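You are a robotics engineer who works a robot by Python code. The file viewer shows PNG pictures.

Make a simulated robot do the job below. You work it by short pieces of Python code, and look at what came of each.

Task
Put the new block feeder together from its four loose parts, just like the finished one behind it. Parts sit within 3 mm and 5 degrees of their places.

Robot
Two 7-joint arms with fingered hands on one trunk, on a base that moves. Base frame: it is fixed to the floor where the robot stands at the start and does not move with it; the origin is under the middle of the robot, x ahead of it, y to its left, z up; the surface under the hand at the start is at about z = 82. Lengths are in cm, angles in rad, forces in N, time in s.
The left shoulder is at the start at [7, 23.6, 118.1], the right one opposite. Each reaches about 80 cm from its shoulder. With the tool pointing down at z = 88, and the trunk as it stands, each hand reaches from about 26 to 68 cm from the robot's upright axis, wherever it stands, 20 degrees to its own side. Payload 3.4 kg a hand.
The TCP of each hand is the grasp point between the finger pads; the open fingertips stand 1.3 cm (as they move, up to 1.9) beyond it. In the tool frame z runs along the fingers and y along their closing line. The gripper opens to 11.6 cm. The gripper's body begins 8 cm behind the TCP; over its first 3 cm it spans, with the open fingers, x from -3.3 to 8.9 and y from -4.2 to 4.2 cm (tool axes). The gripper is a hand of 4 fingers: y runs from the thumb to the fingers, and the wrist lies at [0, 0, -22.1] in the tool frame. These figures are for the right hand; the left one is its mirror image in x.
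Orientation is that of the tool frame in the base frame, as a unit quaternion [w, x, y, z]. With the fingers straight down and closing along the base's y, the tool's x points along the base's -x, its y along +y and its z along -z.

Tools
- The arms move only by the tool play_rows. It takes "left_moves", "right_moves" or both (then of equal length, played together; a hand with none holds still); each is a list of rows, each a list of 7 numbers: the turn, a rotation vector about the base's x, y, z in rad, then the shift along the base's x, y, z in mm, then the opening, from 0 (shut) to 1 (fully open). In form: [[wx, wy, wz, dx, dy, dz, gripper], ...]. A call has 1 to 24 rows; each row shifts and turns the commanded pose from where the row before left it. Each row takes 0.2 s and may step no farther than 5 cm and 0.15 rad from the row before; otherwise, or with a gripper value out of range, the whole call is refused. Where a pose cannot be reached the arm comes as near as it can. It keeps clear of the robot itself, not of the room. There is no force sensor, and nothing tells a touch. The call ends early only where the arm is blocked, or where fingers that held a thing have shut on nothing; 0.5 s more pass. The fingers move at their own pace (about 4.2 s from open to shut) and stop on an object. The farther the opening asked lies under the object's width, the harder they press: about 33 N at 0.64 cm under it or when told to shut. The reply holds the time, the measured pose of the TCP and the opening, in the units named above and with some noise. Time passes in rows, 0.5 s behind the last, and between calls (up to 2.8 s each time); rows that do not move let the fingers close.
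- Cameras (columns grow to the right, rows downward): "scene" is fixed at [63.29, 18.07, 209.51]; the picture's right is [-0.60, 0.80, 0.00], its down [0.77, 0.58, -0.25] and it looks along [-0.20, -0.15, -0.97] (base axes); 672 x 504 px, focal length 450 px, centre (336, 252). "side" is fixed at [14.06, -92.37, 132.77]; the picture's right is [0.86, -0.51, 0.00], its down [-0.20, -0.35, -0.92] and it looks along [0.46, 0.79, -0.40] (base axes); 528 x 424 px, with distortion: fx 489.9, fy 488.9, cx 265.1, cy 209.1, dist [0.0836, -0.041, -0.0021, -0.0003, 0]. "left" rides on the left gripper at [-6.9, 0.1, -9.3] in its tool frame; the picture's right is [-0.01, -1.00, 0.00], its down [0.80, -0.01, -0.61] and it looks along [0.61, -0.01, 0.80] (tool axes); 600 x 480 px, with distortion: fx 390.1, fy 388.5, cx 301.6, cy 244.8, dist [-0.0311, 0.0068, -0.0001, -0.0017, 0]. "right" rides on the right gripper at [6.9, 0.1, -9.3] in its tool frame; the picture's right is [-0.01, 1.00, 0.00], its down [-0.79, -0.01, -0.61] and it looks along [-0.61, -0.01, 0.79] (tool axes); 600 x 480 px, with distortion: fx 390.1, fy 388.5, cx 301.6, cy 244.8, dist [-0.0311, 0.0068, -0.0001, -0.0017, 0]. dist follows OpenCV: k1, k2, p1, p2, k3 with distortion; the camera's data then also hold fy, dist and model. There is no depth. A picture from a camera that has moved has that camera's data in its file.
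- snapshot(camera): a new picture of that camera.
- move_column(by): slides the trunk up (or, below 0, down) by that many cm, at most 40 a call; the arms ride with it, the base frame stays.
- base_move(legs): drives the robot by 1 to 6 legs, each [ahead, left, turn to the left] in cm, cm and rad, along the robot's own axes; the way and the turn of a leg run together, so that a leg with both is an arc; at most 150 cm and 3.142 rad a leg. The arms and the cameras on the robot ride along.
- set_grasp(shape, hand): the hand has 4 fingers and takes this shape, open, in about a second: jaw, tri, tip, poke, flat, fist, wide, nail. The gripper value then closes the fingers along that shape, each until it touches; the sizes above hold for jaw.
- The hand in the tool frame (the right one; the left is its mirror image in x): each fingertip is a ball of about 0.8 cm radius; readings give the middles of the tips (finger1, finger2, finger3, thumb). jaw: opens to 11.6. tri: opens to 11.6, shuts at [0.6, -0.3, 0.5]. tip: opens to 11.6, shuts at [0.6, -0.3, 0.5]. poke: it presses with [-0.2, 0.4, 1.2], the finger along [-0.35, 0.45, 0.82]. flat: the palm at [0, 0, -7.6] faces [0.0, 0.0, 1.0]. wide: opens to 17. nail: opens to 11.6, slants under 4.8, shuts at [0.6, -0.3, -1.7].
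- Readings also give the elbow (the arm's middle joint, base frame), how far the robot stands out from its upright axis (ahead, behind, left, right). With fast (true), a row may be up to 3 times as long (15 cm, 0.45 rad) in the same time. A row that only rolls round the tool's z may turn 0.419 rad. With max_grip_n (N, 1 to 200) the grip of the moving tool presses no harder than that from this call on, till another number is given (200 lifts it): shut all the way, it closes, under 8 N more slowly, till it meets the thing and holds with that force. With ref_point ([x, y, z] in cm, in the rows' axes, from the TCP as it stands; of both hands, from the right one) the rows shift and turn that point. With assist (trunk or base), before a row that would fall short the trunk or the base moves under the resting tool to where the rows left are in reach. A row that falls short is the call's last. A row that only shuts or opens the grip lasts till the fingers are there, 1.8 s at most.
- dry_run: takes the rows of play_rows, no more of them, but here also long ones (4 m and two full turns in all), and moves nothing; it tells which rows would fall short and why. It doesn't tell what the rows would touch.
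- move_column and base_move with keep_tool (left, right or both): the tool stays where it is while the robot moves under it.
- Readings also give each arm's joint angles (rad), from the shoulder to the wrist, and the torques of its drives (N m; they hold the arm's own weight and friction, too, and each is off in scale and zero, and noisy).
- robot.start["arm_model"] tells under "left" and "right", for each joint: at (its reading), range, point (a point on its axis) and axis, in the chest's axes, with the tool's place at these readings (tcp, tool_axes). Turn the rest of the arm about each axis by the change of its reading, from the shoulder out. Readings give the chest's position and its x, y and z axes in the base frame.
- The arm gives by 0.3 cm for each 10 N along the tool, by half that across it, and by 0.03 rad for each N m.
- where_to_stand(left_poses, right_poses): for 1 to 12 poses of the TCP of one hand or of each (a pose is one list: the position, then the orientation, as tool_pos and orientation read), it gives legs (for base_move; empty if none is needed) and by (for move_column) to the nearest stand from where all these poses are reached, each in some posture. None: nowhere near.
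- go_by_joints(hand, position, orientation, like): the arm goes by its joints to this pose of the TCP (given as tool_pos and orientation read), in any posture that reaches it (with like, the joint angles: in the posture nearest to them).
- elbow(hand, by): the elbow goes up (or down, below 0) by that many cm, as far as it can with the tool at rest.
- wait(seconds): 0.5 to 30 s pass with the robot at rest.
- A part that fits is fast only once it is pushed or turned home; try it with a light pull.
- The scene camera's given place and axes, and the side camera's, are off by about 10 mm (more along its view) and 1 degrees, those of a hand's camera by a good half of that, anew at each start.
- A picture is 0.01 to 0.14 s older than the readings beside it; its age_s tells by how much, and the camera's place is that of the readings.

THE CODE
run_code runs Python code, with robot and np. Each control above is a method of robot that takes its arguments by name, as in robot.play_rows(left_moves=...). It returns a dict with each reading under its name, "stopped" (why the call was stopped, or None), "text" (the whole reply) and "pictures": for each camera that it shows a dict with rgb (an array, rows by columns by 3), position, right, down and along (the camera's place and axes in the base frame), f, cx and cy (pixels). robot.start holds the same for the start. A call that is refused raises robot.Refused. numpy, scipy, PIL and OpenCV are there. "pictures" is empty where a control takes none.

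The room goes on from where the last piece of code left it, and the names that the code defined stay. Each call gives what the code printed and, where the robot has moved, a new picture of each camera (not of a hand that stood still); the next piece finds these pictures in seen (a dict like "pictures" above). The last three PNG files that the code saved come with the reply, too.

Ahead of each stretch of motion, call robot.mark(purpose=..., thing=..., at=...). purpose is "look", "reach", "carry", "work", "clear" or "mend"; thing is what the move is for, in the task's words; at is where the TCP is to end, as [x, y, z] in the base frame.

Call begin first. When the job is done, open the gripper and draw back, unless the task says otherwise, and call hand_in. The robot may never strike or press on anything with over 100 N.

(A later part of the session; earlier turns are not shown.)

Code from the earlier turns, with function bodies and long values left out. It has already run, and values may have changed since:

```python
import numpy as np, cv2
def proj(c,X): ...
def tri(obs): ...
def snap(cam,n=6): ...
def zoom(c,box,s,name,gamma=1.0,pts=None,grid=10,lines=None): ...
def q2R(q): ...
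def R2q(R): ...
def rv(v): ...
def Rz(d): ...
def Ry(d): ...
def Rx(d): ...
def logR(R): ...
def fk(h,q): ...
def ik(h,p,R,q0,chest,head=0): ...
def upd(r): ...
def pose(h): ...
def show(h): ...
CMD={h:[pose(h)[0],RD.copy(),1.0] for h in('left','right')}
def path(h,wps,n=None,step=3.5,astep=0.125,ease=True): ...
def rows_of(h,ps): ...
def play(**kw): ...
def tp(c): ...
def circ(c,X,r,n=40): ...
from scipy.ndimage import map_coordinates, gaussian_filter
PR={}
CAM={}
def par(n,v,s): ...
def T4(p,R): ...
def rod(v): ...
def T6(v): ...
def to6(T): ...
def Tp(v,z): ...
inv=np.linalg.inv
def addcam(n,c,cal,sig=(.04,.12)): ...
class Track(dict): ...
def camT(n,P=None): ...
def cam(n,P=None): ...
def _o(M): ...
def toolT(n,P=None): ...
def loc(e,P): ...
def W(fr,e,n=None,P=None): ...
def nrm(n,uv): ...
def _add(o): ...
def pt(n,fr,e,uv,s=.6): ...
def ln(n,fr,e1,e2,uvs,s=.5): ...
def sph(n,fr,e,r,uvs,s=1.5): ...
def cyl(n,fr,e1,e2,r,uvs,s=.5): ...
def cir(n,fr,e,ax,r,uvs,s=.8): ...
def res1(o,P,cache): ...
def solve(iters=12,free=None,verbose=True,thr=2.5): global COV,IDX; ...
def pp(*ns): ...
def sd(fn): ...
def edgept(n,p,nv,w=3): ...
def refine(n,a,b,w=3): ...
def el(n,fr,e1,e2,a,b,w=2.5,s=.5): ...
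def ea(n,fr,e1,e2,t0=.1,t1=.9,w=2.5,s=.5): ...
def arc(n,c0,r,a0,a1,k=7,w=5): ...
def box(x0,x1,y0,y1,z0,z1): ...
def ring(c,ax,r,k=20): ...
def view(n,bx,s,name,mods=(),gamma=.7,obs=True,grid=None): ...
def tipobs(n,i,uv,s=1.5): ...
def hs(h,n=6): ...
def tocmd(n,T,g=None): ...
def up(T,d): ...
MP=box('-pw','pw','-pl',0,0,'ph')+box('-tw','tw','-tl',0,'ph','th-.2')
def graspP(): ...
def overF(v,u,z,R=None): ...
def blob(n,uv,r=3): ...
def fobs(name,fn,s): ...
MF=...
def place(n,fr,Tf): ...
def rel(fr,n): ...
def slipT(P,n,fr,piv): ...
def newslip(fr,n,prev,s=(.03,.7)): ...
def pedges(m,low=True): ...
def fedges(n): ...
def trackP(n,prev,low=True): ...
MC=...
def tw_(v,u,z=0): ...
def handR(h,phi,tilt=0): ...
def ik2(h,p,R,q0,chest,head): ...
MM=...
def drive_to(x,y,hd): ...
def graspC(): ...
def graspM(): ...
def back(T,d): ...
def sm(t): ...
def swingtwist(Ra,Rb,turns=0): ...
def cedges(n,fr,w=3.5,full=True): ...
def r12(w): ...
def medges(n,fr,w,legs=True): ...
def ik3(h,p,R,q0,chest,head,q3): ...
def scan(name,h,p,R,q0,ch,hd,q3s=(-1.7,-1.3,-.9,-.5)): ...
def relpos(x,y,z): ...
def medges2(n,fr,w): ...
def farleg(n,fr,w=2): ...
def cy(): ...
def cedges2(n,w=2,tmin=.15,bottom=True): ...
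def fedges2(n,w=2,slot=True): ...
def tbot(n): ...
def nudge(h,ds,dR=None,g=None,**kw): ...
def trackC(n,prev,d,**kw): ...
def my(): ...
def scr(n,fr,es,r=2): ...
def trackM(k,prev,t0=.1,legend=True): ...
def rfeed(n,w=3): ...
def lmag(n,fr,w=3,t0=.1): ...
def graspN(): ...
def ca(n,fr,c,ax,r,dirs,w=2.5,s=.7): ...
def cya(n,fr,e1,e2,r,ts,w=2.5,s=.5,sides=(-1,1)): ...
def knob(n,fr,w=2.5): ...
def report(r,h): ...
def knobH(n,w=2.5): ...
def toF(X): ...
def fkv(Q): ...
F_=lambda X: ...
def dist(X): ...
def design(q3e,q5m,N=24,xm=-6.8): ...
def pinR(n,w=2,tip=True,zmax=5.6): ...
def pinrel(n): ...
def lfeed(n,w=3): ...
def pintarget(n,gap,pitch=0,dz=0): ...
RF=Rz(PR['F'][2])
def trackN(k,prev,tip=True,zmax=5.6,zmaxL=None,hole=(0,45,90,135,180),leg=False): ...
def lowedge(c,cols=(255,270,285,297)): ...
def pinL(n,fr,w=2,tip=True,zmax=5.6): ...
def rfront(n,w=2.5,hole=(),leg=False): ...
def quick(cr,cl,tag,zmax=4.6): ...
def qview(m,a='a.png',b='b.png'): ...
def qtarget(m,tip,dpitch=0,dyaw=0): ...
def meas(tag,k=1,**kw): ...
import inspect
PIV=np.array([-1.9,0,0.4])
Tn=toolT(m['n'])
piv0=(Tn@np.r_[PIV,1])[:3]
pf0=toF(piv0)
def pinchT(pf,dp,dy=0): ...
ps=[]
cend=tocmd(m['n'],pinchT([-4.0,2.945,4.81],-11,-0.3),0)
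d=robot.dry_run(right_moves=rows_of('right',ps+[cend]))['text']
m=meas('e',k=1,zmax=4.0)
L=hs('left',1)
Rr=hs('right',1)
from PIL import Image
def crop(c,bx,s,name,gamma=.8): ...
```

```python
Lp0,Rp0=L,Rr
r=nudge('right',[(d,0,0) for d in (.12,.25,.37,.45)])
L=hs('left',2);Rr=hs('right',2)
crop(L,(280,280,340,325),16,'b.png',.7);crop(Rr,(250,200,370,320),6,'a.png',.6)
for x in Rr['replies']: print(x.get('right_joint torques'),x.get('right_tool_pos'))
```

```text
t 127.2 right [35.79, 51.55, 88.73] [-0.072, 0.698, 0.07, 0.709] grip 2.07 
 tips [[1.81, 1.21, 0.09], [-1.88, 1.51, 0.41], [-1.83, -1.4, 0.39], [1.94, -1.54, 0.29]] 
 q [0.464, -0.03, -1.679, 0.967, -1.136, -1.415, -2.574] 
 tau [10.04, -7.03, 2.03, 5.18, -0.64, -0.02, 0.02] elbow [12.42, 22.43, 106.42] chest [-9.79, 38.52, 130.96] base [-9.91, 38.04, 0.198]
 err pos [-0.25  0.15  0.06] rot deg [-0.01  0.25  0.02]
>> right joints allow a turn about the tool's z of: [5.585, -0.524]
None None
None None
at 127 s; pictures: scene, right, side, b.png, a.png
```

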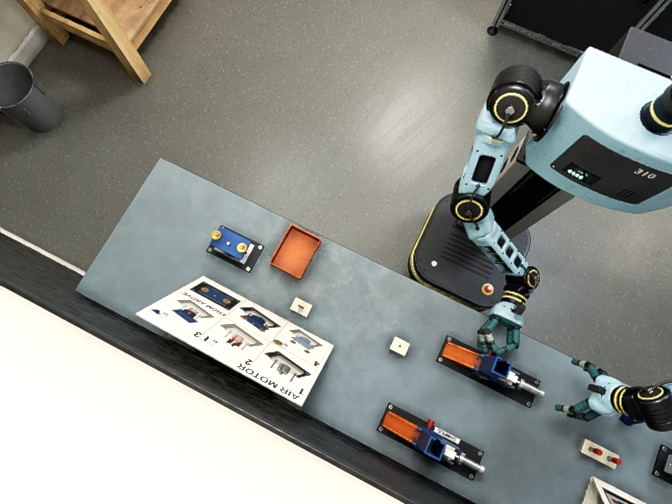

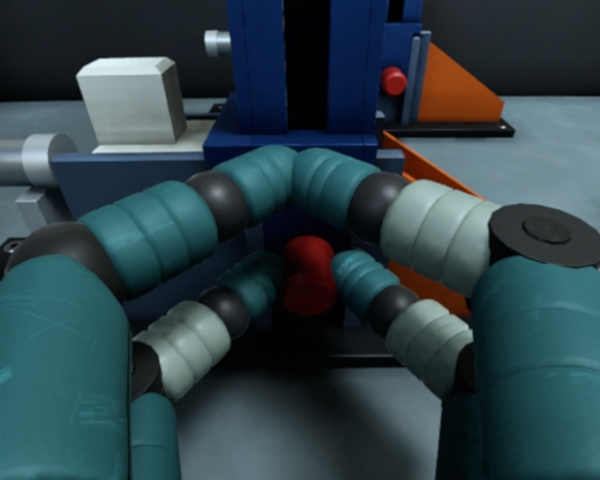

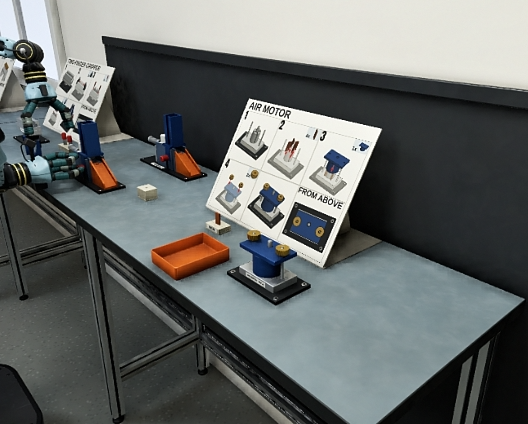

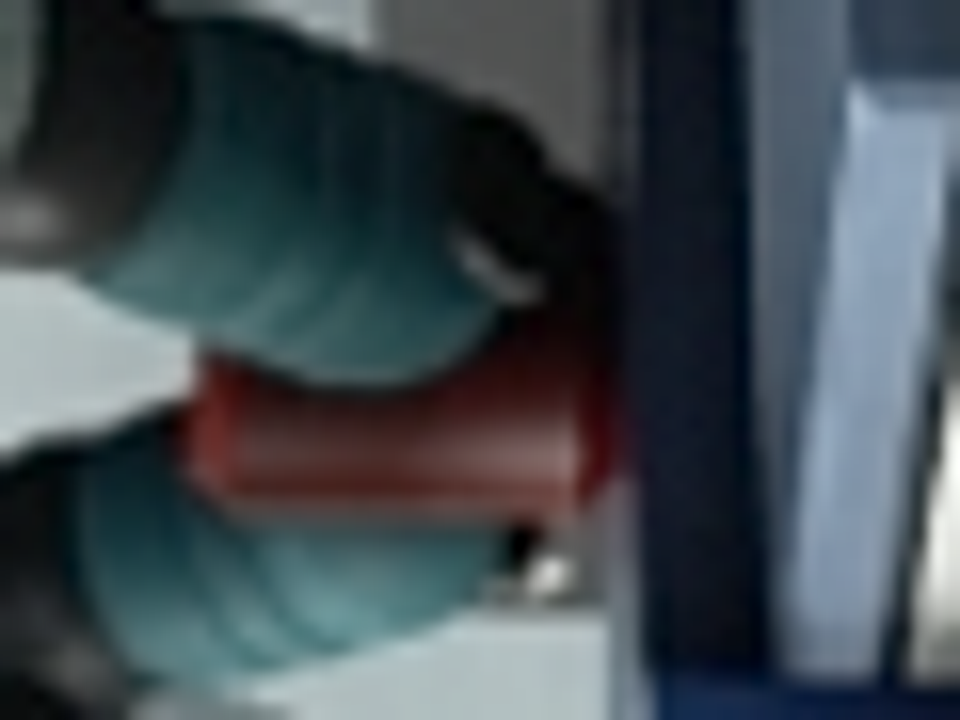

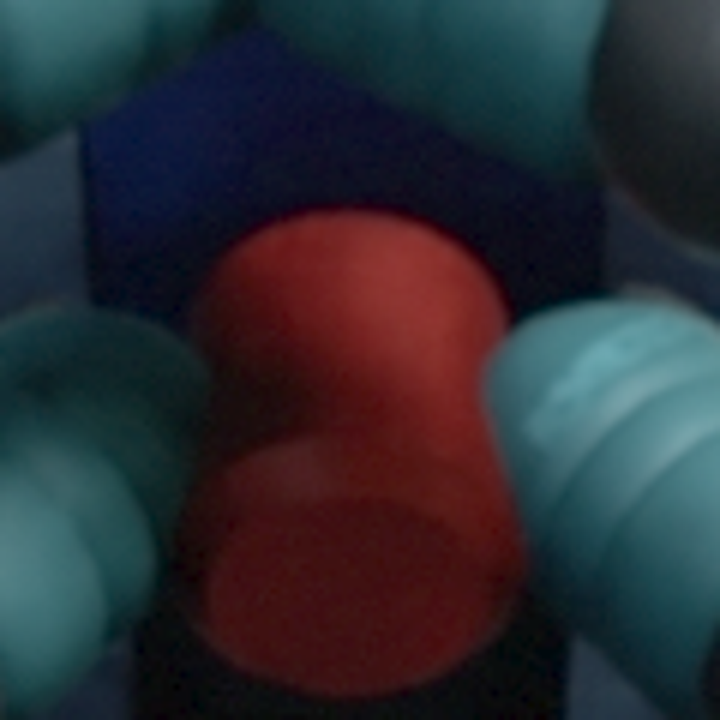

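```python
Lp1,Rp1=L,Rr
robot.mark(purpose='work',thing='lock pin (light pull check)',at=[float(x) for x in CMD['right'][0]+RF@np.array([-.32,0,0])])
r=nudge('right',[(-d,0,0) for d in (.1,.22,.32)])
L=hs('left',2);Rr=hs('right',2)
def strip(cs,bx,s,name,gamma=.7):
    ims=[Image.fromarray((255*(c['rgb']/255.)**gamma).astype(np.uint8)).crop(bx) for c in cs]
    o=Image.new('RGB',(ims[0].width*s,ims[0].height*s*len(ims)))
    for i,im in enumerate(ims): o.paste(im.resize((im.width*s,im.height*s),Image.BICUBIC),(0,i*im.height*s))
    o.save(name)
strip([Lp0,Lp1,L],(280,294,340,316),14,'b.png')
```

```text
t 128.8 right [35.64, 51.39, 88.77] [-0.071, 0.698, 0.069, 0.709] grip 1.83 
 tips [[1.94, 0.38, -0.21], [-1.85, 1.4, 0.32], [-1.83, -1.4, 0.39], [1.95, -1.0, 0.1]] 
 q [0.461, -0.023, -1.681, 0.981, -1.138, -1.422, -2.58] 
 tau [8.3, -8.53, 1.43, 5.49, -0.83, -0.29, -0.01] elbow [12.63, 22.28, 106.61] chest [-9.57, 38.55, 130.89] base [-9.9, 38.04, 0.198]
 err pos [-0.08  0.05  0.1 ] rot deg [-0.01  0.25 -0.14]
>> right joints allow a turn about the tool's z of: [5.585, -0.524]
at 129 s; pictures: scene, side, b.png
```

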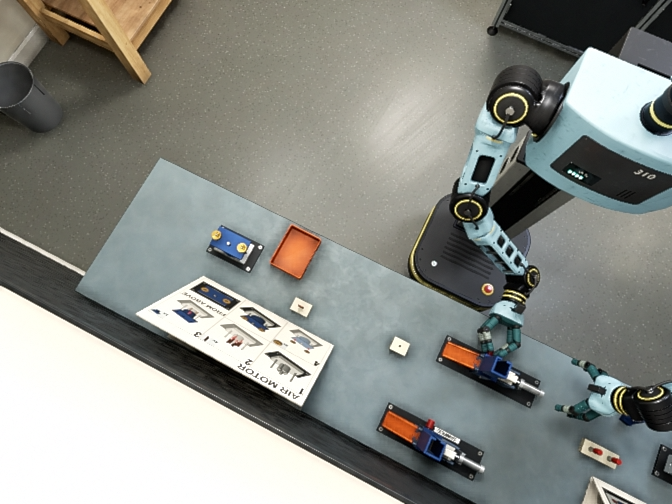

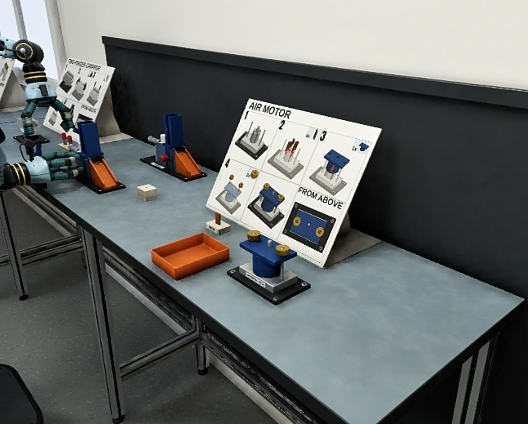

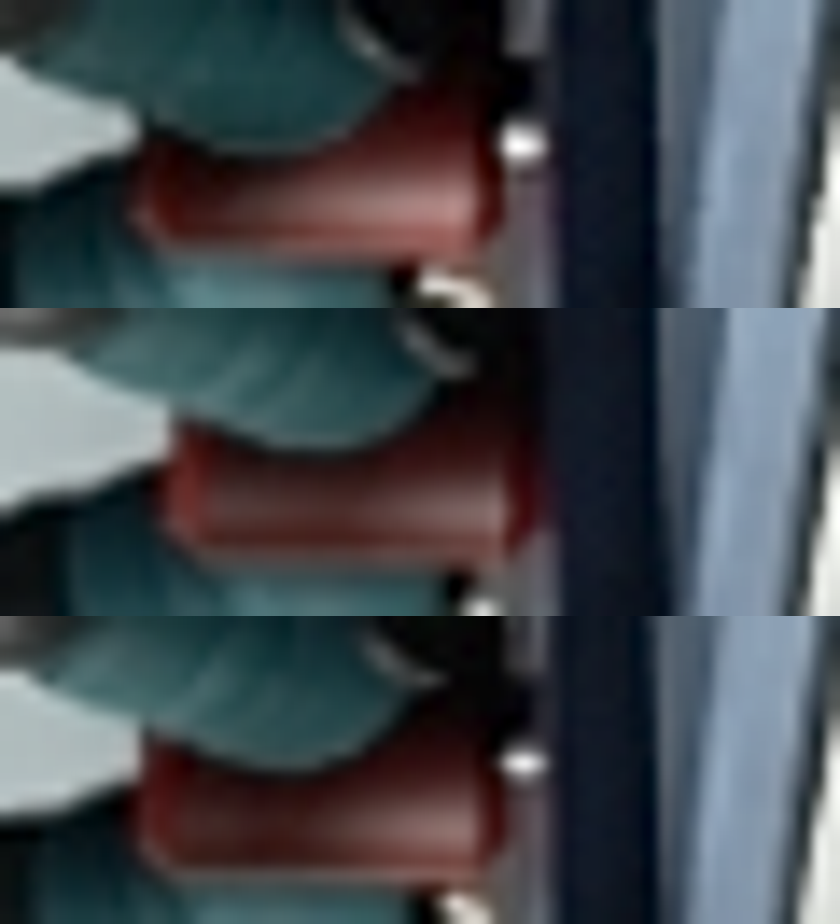

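```python
L=hs('left',8);Rr=hs('right',8);S=snap('scene',16)
crop(L,(0,0,600,480),2,'a.png',.7)
crop(S,(405,400,465,460),14,'b.png',.6)
print([k for k in PR if not k[-1].isdigit()][:120])
print(list(CAM.keys()))
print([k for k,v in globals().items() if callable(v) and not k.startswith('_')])
```

```text
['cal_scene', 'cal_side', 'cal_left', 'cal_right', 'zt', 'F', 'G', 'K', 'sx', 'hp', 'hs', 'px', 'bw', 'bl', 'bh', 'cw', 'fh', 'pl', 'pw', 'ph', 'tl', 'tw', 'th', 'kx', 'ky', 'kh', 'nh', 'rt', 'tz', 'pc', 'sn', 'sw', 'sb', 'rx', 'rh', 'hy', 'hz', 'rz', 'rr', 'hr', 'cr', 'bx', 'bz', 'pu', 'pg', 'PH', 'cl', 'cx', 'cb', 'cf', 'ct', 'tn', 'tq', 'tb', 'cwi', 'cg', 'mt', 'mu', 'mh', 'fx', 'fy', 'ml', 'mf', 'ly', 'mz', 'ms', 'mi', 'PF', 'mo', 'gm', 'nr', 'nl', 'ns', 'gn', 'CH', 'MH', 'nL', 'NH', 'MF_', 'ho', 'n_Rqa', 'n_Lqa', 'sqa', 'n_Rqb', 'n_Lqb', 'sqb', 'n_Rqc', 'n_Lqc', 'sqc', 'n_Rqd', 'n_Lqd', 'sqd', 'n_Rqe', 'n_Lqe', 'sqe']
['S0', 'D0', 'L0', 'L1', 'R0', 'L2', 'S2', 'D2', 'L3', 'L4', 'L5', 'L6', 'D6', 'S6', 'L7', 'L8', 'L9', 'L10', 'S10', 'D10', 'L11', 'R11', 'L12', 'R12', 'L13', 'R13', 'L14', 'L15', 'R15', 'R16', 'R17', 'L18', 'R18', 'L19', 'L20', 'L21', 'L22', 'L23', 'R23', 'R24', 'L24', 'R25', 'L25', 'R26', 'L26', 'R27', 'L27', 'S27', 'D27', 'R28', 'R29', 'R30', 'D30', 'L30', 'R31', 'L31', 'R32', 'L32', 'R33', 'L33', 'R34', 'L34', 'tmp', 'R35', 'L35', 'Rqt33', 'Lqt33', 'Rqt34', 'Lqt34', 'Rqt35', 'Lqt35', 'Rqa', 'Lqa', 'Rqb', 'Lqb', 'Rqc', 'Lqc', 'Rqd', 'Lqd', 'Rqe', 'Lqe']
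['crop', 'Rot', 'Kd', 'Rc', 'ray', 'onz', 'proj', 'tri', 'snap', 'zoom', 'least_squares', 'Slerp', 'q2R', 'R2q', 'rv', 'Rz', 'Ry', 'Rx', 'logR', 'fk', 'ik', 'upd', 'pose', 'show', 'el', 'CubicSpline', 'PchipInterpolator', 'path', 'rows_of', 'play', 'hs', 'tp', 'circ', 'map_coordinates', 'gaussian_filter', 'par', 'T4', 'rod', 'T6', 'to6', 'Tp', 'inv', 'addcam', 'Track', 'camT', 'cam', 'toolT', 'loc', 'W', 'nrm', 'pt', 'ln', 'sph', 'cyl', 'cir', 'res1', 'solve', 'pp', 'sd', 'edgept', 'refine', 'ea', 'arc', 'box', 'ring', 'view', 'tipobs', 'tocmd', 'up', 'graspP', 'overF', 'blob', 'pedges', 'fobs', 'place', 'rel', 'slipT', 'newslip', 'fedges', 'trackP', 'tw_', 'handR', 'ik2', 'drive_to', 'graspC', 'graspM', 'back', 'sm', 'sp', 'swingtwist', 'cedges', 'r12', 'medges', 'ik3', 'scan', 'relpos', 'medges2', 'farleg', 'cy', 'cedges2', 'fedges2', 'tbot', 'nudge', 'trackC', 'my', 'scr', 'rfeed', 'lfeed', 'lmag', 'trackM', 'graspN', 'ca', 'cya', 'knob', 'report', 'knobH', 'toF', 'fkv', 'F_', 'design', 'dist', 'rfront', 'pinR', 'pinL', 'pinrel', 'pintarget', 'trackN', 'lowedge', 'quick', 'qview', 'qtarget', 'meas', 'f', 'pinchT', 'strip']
at 133 s; pictures: a.png, b.png
```

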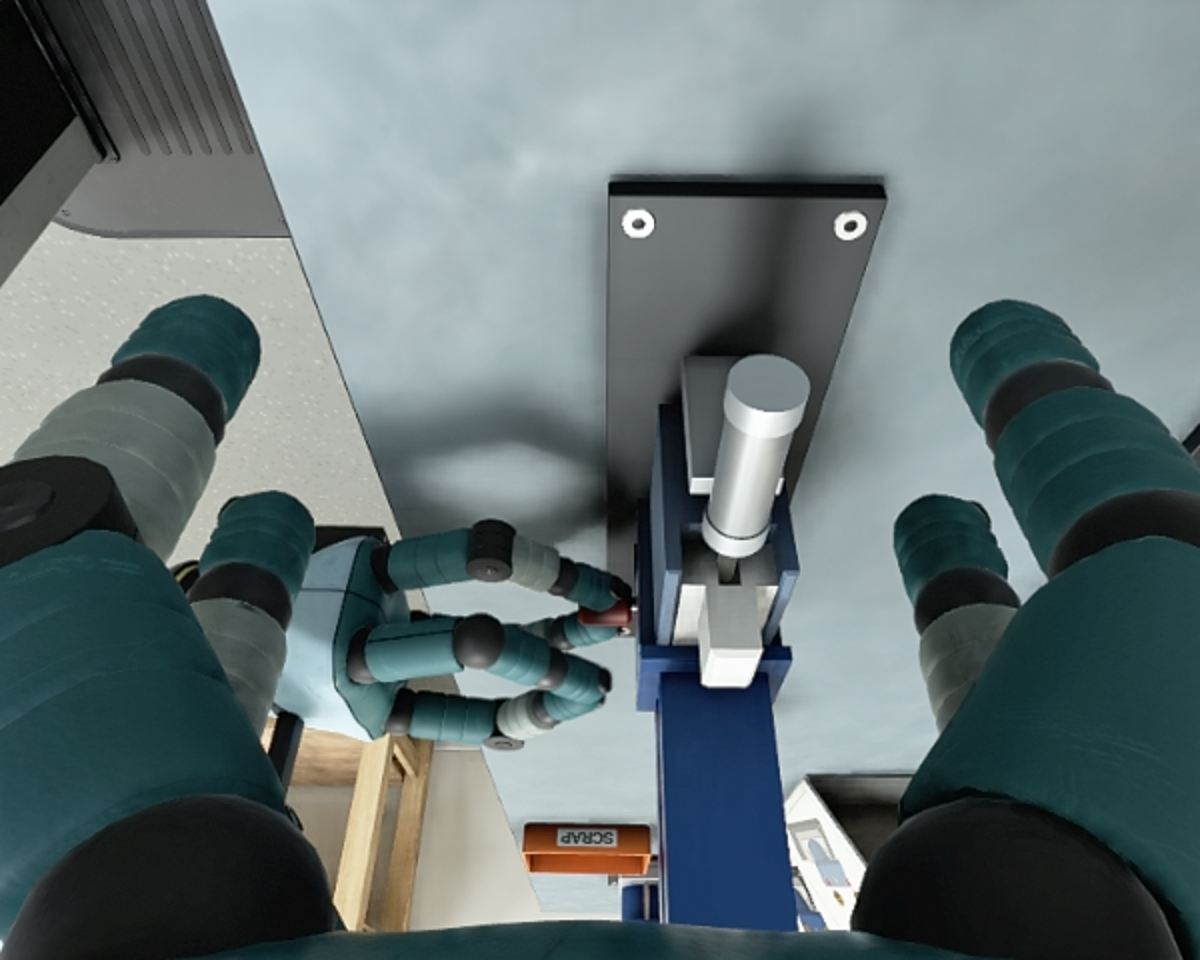

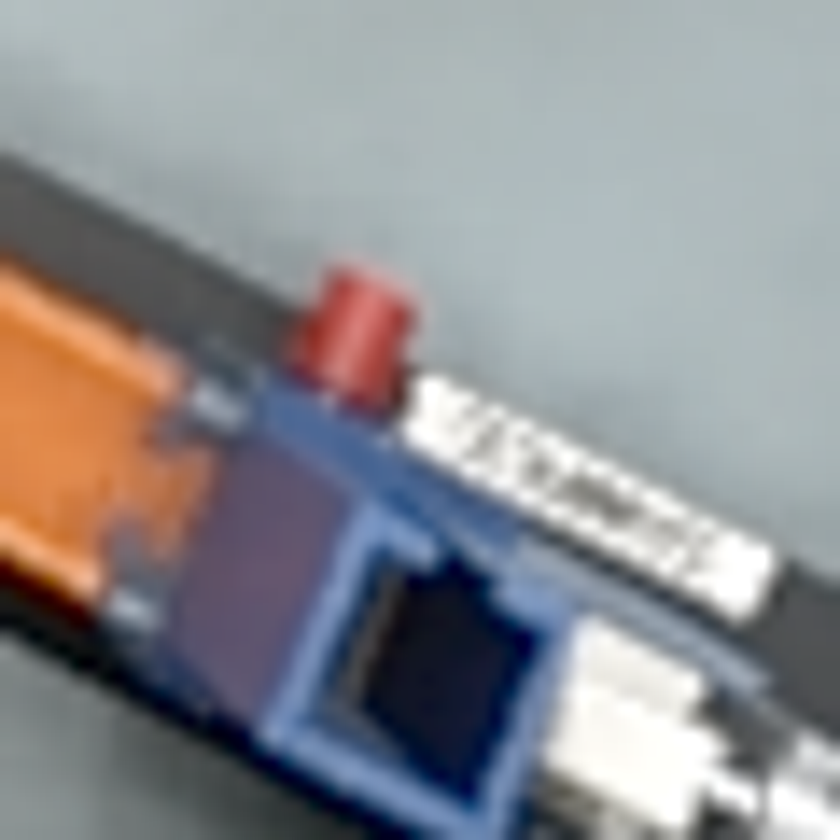

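```python
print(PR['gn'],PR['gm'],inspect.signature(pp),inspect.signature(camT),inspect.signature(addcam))
out=[]
for n in CAM:
    if n[0] not in 'LR' or 'q' in n: continue
    try:
        X=W('G','-3.0,hy,hz'); T=camT(n) if len(inspect.signature(camT).parameters)==1 else camT(n,PR)
        d=X-T[:3,3]; dist_=np.linalg.norm(d); dl=RF.T@d/dist_
        c=inv(T)@np.r_[X,1]; u=301.6+390*c[0]/c[2]; v=244.8+388.5*c[1]/c[2]
        if c[2]>0 and 15<u<585 and 15<v<465: print(n,round(dist_,1),dl.round(2),round(u),round(v)); out.append((n,u,v))
    except Exception as e: print(n,e)
ims=[]
for n,u,v in out:
    c=CAM[n]; im=Image.fromarray((255*(c['rgb']/255.)**.6).astype(np.uint8)).crop((int(u)-30,int(v)-30,int(u)+30,int(v)+30)).resize((180,180),Image.BICUBIC)
    from PIL import ImageDraw
    ImageDraw.Draw(im).text((2,2),n,fill='yellow'); ims.append(im)
o=Image.new('RGB',(180*7,180*((len(ims)+6)//7)))
for i,im in enumerate(ims): o.paste(im,(180*(i%7),180*(i//7)))
o.save('a.png')
```

```text
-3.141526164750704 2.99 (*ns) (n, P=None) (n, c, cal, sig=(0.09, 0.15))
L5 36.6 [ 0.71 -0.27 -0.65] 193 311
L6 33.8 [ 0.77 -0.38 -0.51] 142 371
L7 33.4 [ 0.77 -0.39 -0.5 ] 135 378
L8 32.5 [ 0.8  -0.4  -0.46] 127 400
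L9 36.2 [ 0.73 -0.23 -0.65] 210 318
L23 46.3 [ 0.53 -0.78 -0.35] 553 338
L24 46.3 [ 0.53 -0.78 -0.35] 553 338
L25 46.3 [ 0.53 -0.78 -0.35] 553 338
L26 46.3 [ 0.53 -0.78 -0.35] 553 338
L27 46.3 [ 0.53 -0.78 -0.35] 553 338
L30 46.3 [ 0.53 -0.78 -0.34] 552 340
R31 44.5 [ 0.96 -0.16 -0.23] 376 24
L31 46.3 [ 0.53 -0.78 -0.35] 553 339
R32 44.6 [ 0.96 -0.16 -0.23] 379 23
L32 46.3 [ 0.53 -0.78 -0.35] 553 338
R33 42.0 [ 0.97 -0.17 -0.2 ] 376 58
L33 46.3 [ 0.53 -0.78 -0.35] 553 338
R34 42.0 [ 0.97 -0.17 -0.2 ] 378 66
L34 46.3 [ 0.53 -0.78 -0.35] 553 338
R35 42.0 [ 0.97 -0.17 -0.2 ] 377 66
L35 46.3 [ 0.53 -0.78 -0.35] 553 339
at 133 s; pictures: a.png
```

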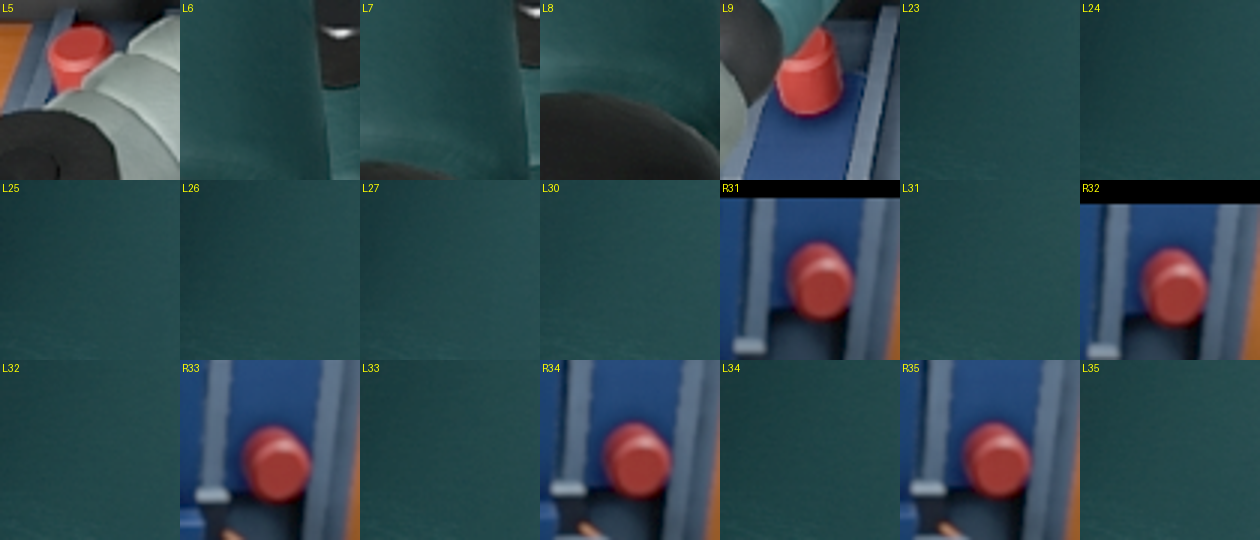

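```python
Lp2=L
pR,RR,_=CMD['right']; pL,RL,gL=CMD['left']
R1=RF@Ry(4)@RF.T@RR; R2=RF@Ry(20)@RF.T@RR
endR=pR+RF@np.array([-11,-1,7.]); endL=pL+RF@np.array([-7,2,5.])
robot.mark(purpose='clear',thing='lock pin',at=[float(x) for x in endR])
r=nudge('right',[(0,0,0)],g=0.34)
L=hs('left',2);Rr=hs('right',2)
strip([Lp1,Lp2,L],(280,288,340,316),11,'b.png');crop(Rr,(220,150,400,330),5,'a.png',.6)
psR=path('right',[(pR+RF@np.array([-3.5,0,0.5]),R1,.45),(endR,R2,.7)],n=9)
psL=path('left',[(endL,RL,gL)],n=9)
print(robot.dry_run(right_moves=rows_of('right',psR),left_moves=rows_of('left',psL))['text'][:600])
```

```text
t 134.6 right [35.64, 51.39, 88.77] [-0.071, 0.698, 0.069, 0.709] grip 4.06 
 tips [[1.93, 2.88, 0.52], [-1.83, 2.75, 0.42], [-1.83, -2.74, 0.43], [1.89, -2.84, 0.56]] 
 q [0.461, -0.023, -1.681, 0.981, -1.138, -1.422, -2.58] 
 tau [7.77, -7.9, 1.62, 5.65, -0.76, -0.25, -0.08] elbow [12.63, 22.28, 106.61] chest [-9.56, 38.55, 130.89] base [-9.91, 38.04, 0.198]
 err pos [-0.08  0.05  0.1 ] rot deg [-0.01  0.25 -0.14]
>> right joints allow a turn about the tool's z of: [5.585, -0.524]
every row is in reach
left fingertips at the last pose, as now bent (base frame): [[19.0, 71.5, 98.9], [19.7, 67.9, 100.0], [31.5, 70.3, 100.0], [30.8, 73.9, 99.0]]
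right fingertips at the last pose, as now bent (base frame): [[26.7, 45.7, 97.4], [25.3, 45.6, 93.8], [24.3, 51.0, 93.8], [25.5, 51.4, 97.4]]
at 135 s; pictures: scene, right, side, b.png, a.png
```

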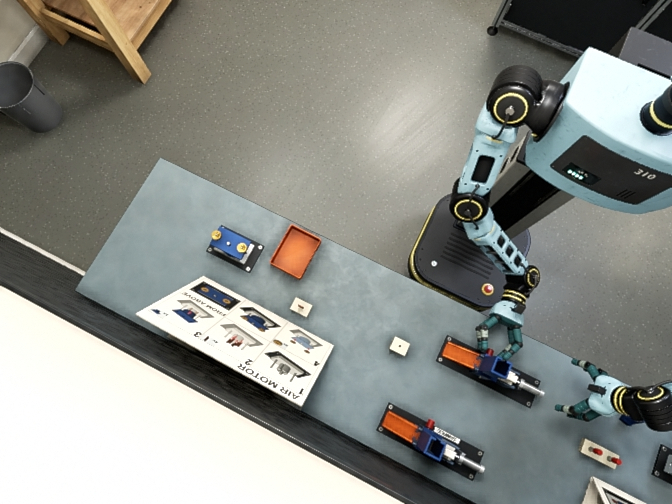

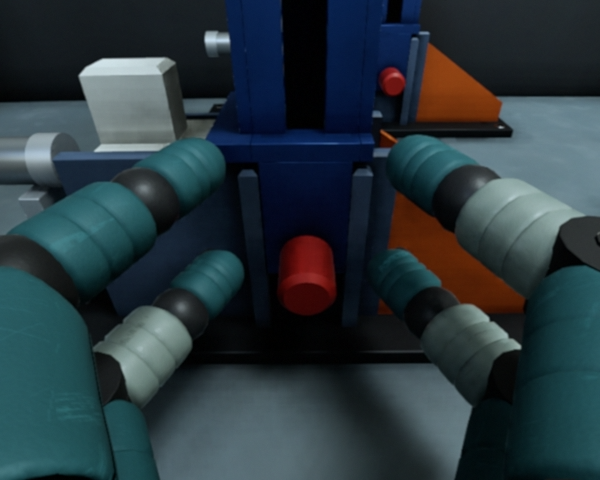

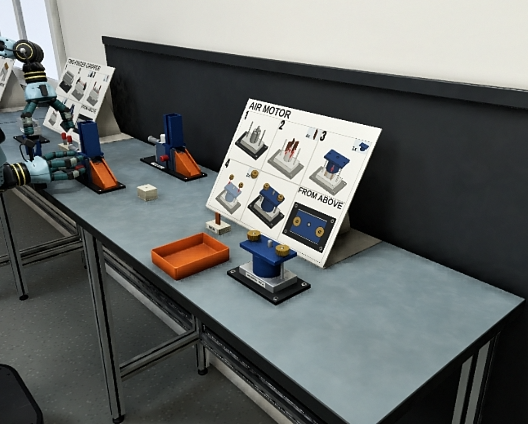

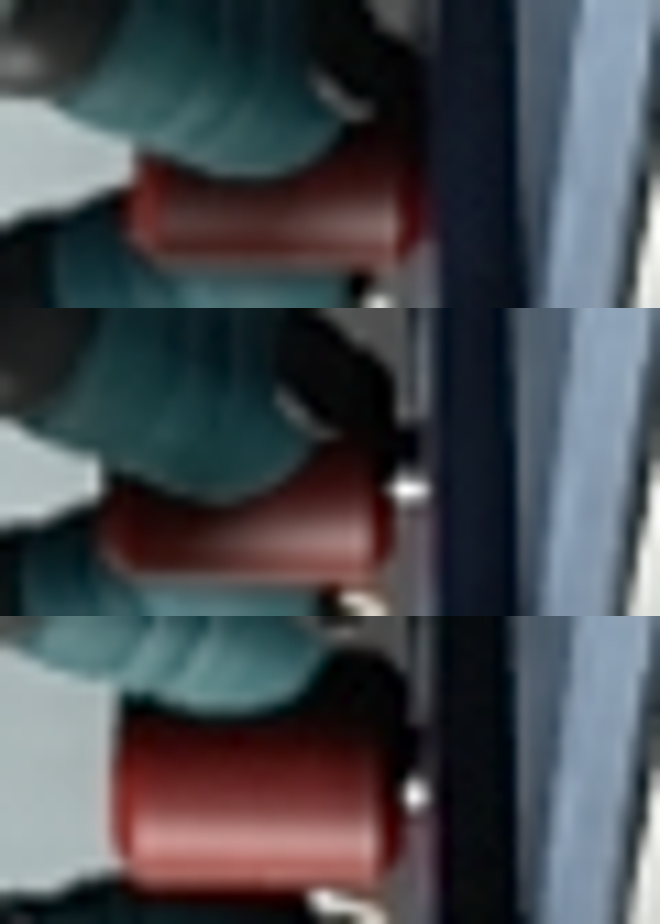

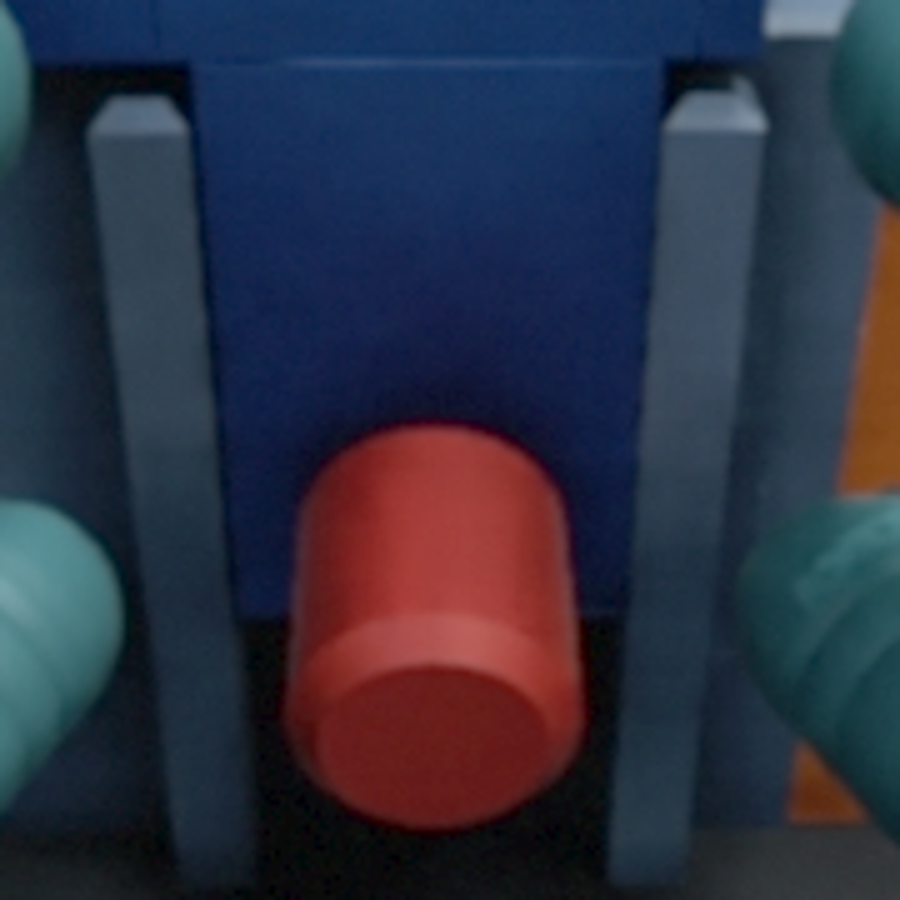

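```python
Lfin0,Rfin0=hs('left',6),hs('right',6)
robot.mark(purpose='clear',thing='block feeder',at=[float(x) for x in endR])
r=play(right=psR,left=psL)
Lf,Rf,Sf,Df=hs('left',6),hs('right',6),snap('scene',16),snap('side',16)
def pair(c,bxs,s,name,gamma=.7):
    ims=[Image.fromarray((255*(c['f32']/255.)**gamma).astype(np.uint8)).crop(b) for b in bxs]
    o=Image.new('RGB',(ims[0].width*s,ims[0].height*s*len(ims)))
    for i,im in enumerate(ims): o.paste(im.resize((im.width*s,im.height*s),Image.BICUBIC),(0,i*im.height*s))
    o.save(name)
pair(Sf,[(430,328,552,412),(370,397,492,481)],7,'a.png')
crop(Df,(55,100,215,205),7,'b.png',.7)
```

```text
t 136.8 left [25.11, 70.96, 99.98] [0.082, 0.767, -0.628, 0.102] grip 10.26 
 tips [[-1.92, 5.96, 0.49], [1.9, 6.06, 0.35], [1.92, -5.94, 0.42], [-1.87, -6.0, 0.4]] 
 q [1.138, 1.281, -1.398, 2.023, -1.59, 1.23, 0.702] 
 tau [8.09, 2.32, 5.9, 0.72, 0.11, -0.07, -0.04] elbow [-2.93, 89.64, 126.86] chest [-9.62, 38.6, 130.92] base [-9.9, 38.04, 0.198]
 err pos [-0.28 -0.05 -0.03] rot deg [ 0.02 -0.16  0.02]
t 136.8 right [24.94, 48.28, 95.83] [-0.06, 0.811, 0.083, 0.575] grip 8.05 
 tips [[1.88, 4.81, 0.52], [-1.9, 4.83, 0.35], [-1.88, -4.79, 0.31], [1.91, -4.74, 0.46]] 
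 q [0.548, 0.225, -1.81, 1.861, -0.737, -1.765, -3.009] 
 tau [7.18, -5.98, 2.15, 6.78, -0.74, 0.0, -0.1] elbow [15.91, 15.92, 107.19] chest [-9.62, 38.6, 130.92] base [-9.9, 38.04, 0.198]
 err pos [-0.19  0.06  0.16] rot deg [-0.11  0.45  0.28]
>> left joints allow a turn about the tool's z of: [3.665, -2.269]
>> right joints allow a turn about the tool's z of: [6.283, -0.873]
at 137 s; pictures: scene, right, left, side, a.png, b.png
```

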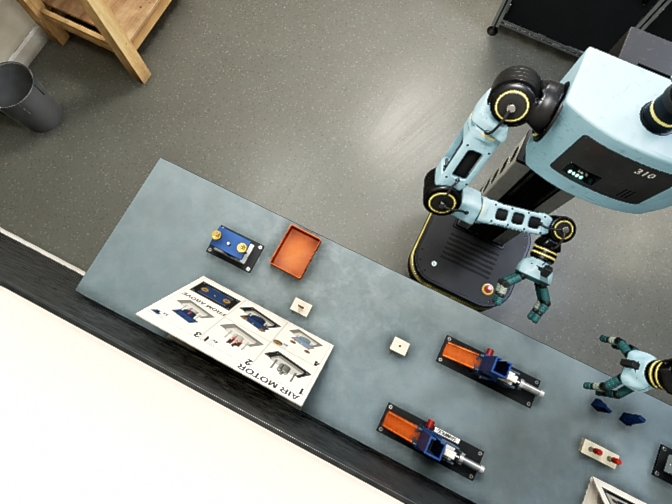

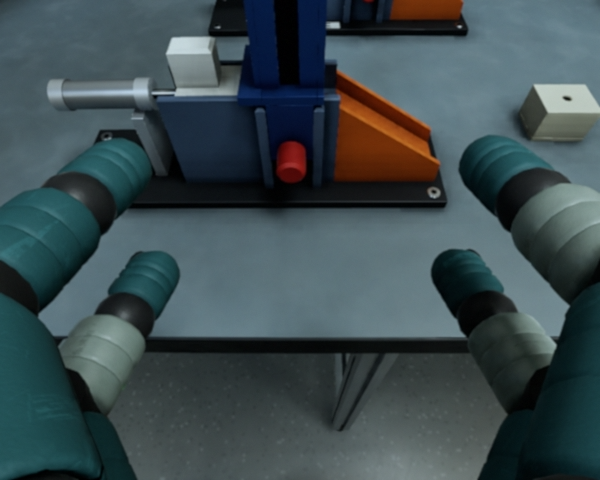

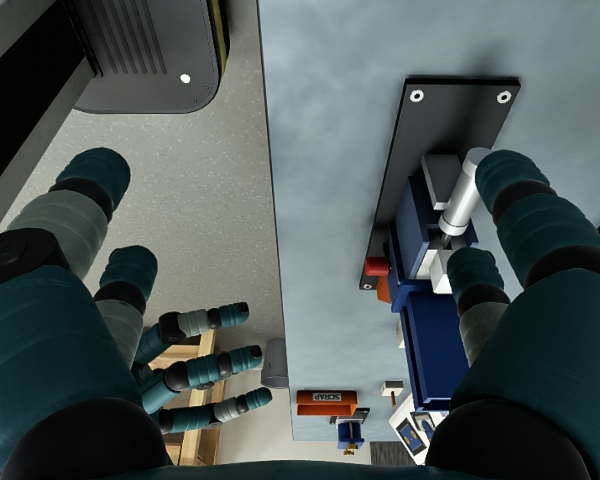

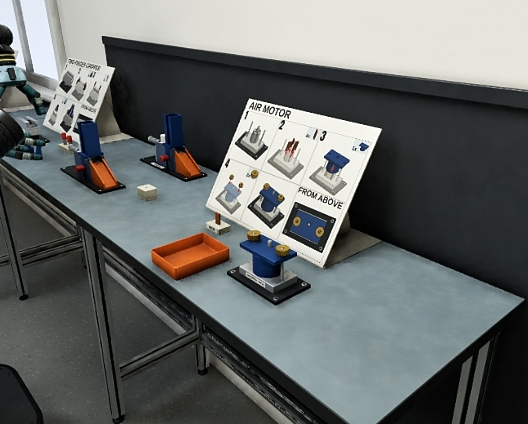

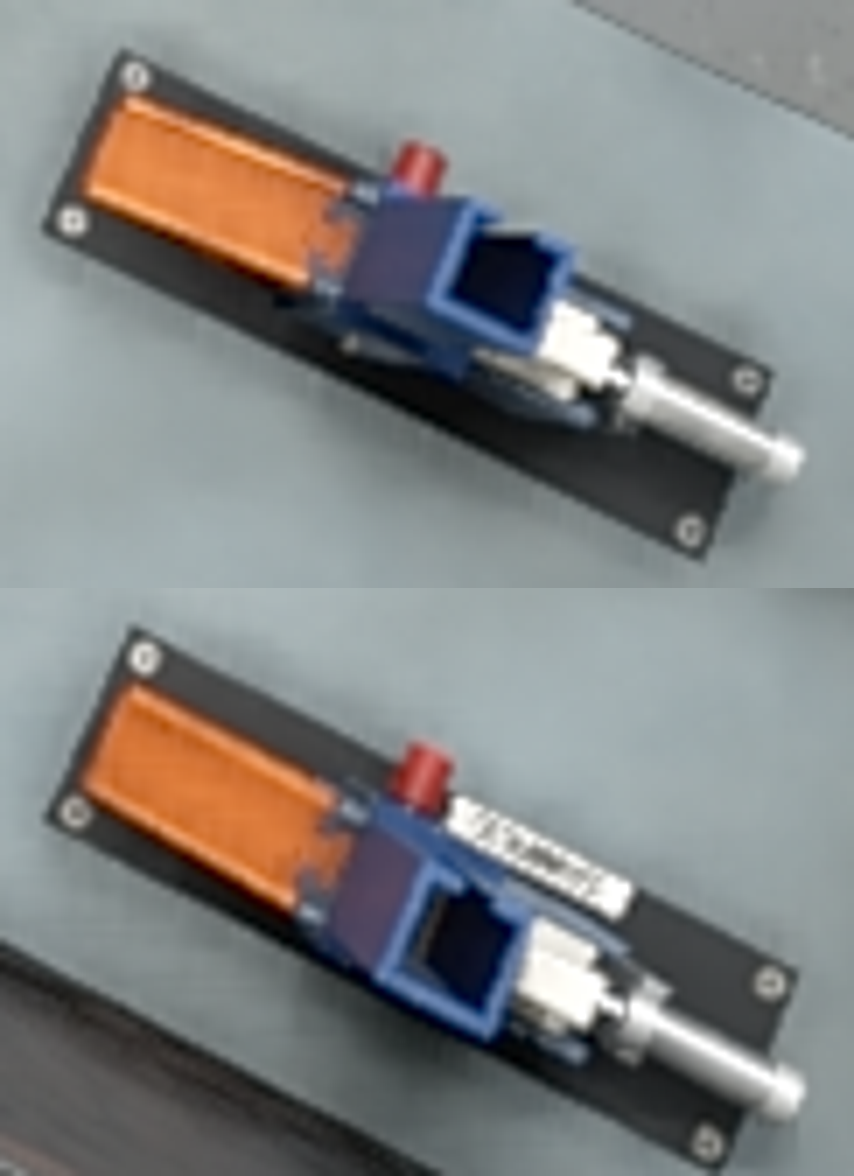

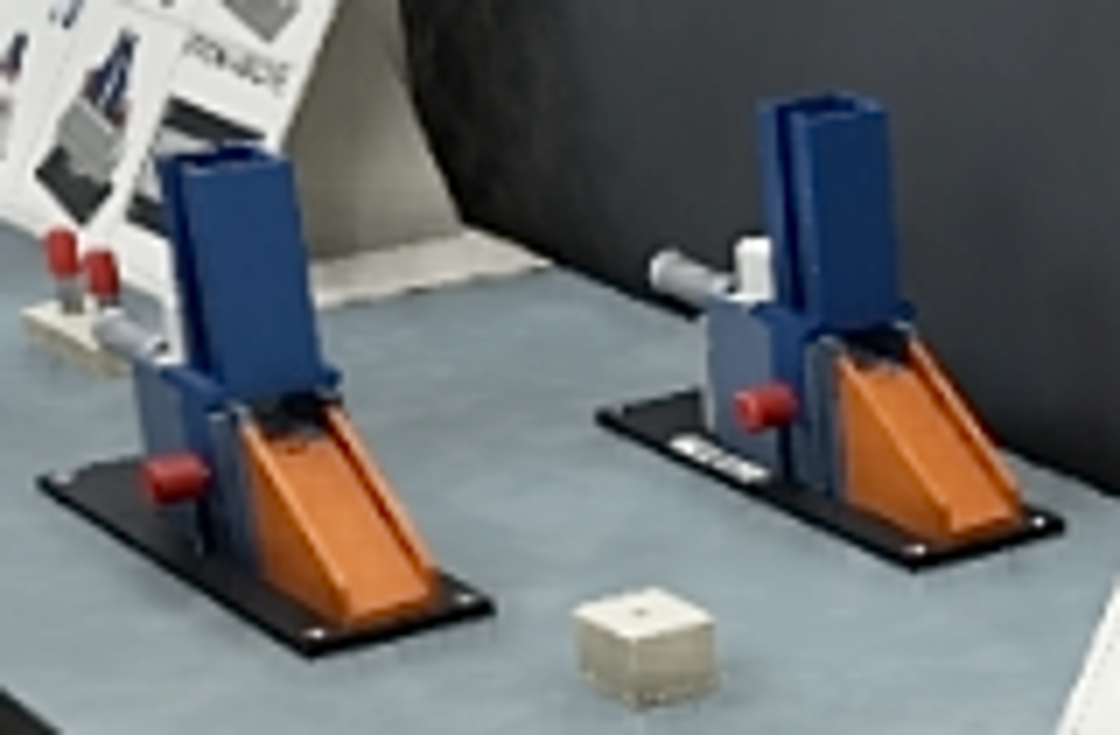

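```python
for nm,c,src in (('Sfin',Sf,'S0'),('Dfin',Df,'D0')):
    CAM[nm]=dict(CAM[src]); CAM[nm]['rgb']=c['rgb']; CAM[nm]['f32']=c['f32']
# knob-top position along the pin axis, new feeder and sample, in the scene picture
def prj(n,X):
    T=camT(n); c=inv(T)@np.r_[X,1]; return np.array([336+450*c[0]/c[2],252+450*c[1]/c[2]])
im=Sf['f32']; red=im[...,0]-im[...,1]
for fr in 'FG':
    xs=np.arange(-6.4,-3.6,.02)
    for nmx,img in (('red',red),('green',-im[...,1])):
        prof=np.mean([[map_coordinates(img,prj('S0',W(fr,f'{x},hy+({dy}),hz'))[::-1,None],order=1)[0] for x in xs] for dy in(-.3,0,.3)],0)
        lo,hi=prof[:15].mean(),prof[-40:].mean(); print(fr,nmx,'knob top x',xs[np.argmax(prof>(lo+hi)/2)].round(2))
a=CAM['S0']['f32'];b=Sf['f32']
o=Image.new('RGB',(1200,1400))
for i,x in enumerate((a,b)): o.paste(Image.fromarray(x.astype(np.uint8)).crop((72,154,672,504)).resize((1200,700),Image.BICUBIC),(0,700*i))
o.save('a.png')
addcam('Rfin',Rf,'cal_right') if CAM['R31'].get('cal')=='cal_right' else addcam('Rfin',Rf,'right')
view('Rfin',(30,0,470,220),3,'b.png',[('F',MF),('MF',MM),('PF',MP),('CF',MC)],gamma=.6)
```

```text
F red knob top x -5.04
F green knob top x -5.14
G red knob top x -5.12
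G green knob top x -5.02
at 137 s; pictures: a.png, b.png
```

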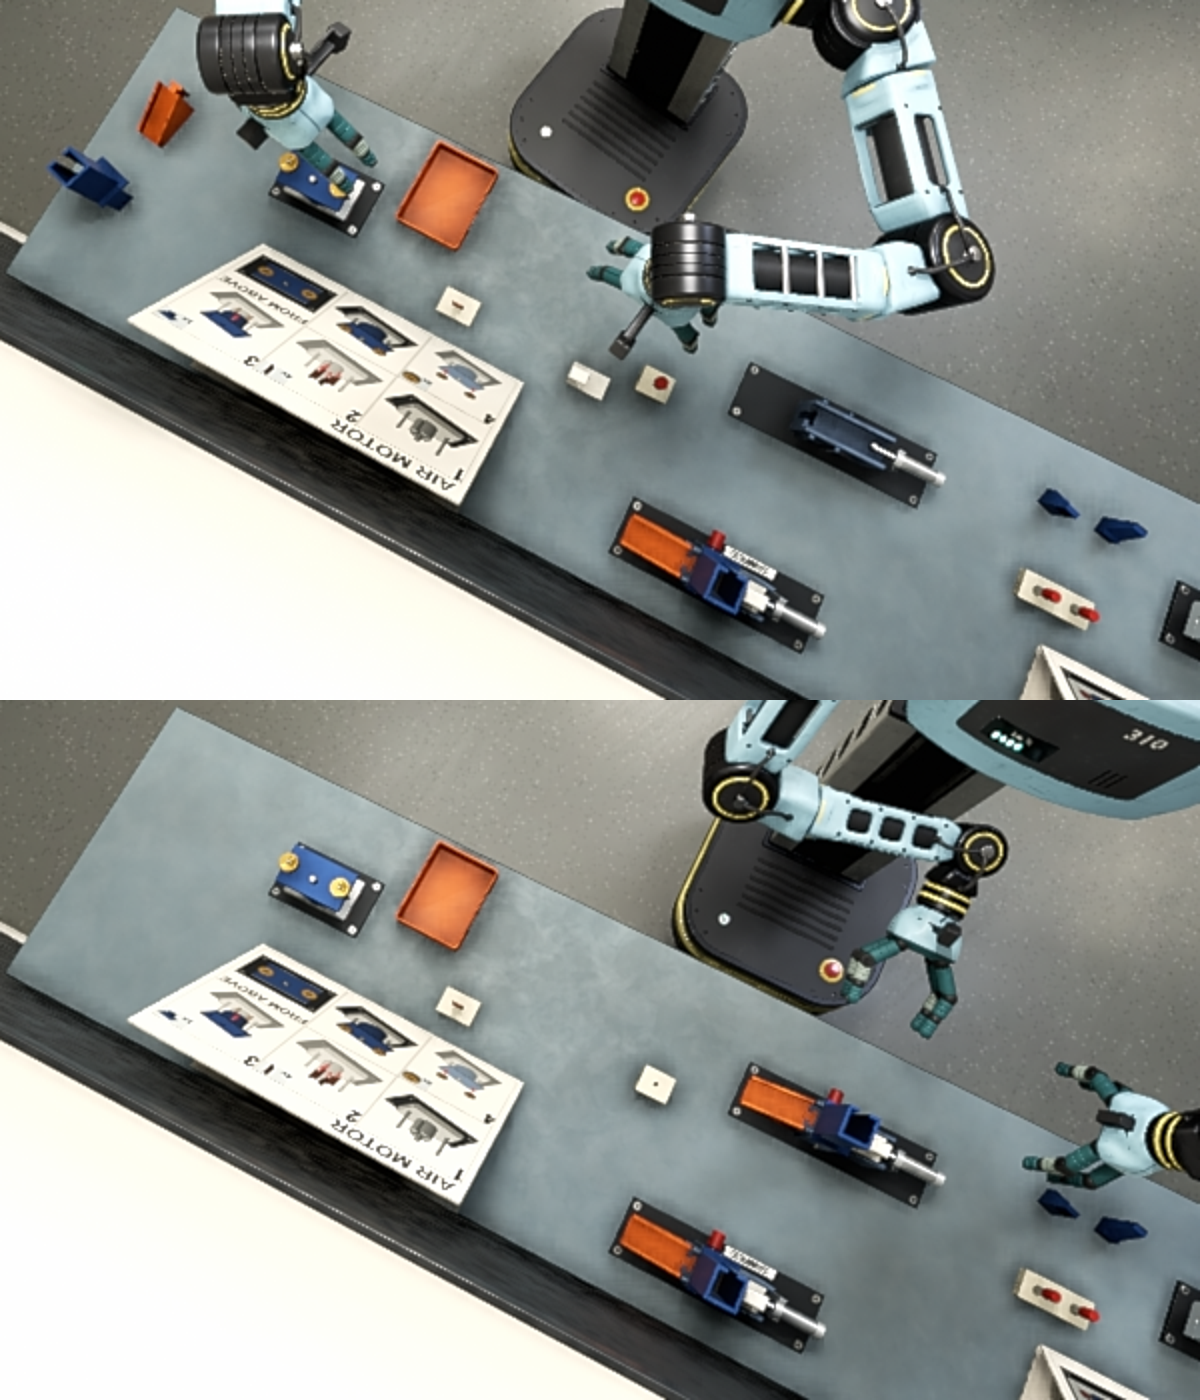

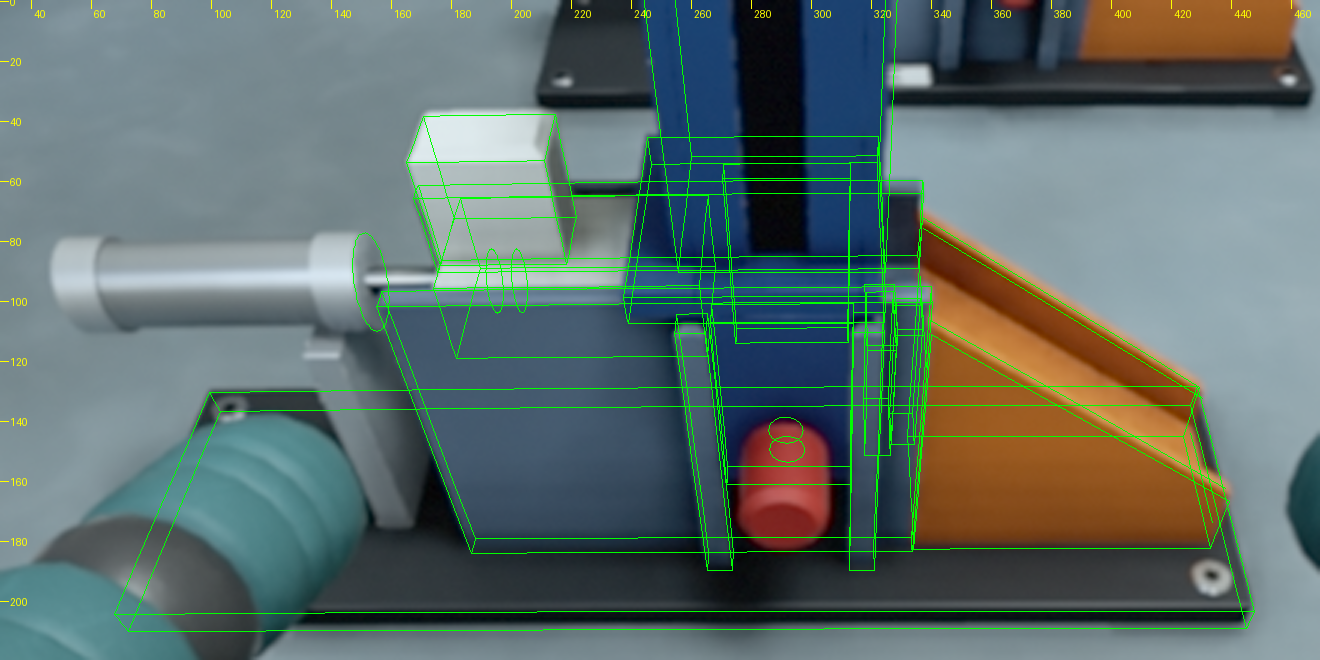

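Request:
hand_in()

```text
Handed in.
```

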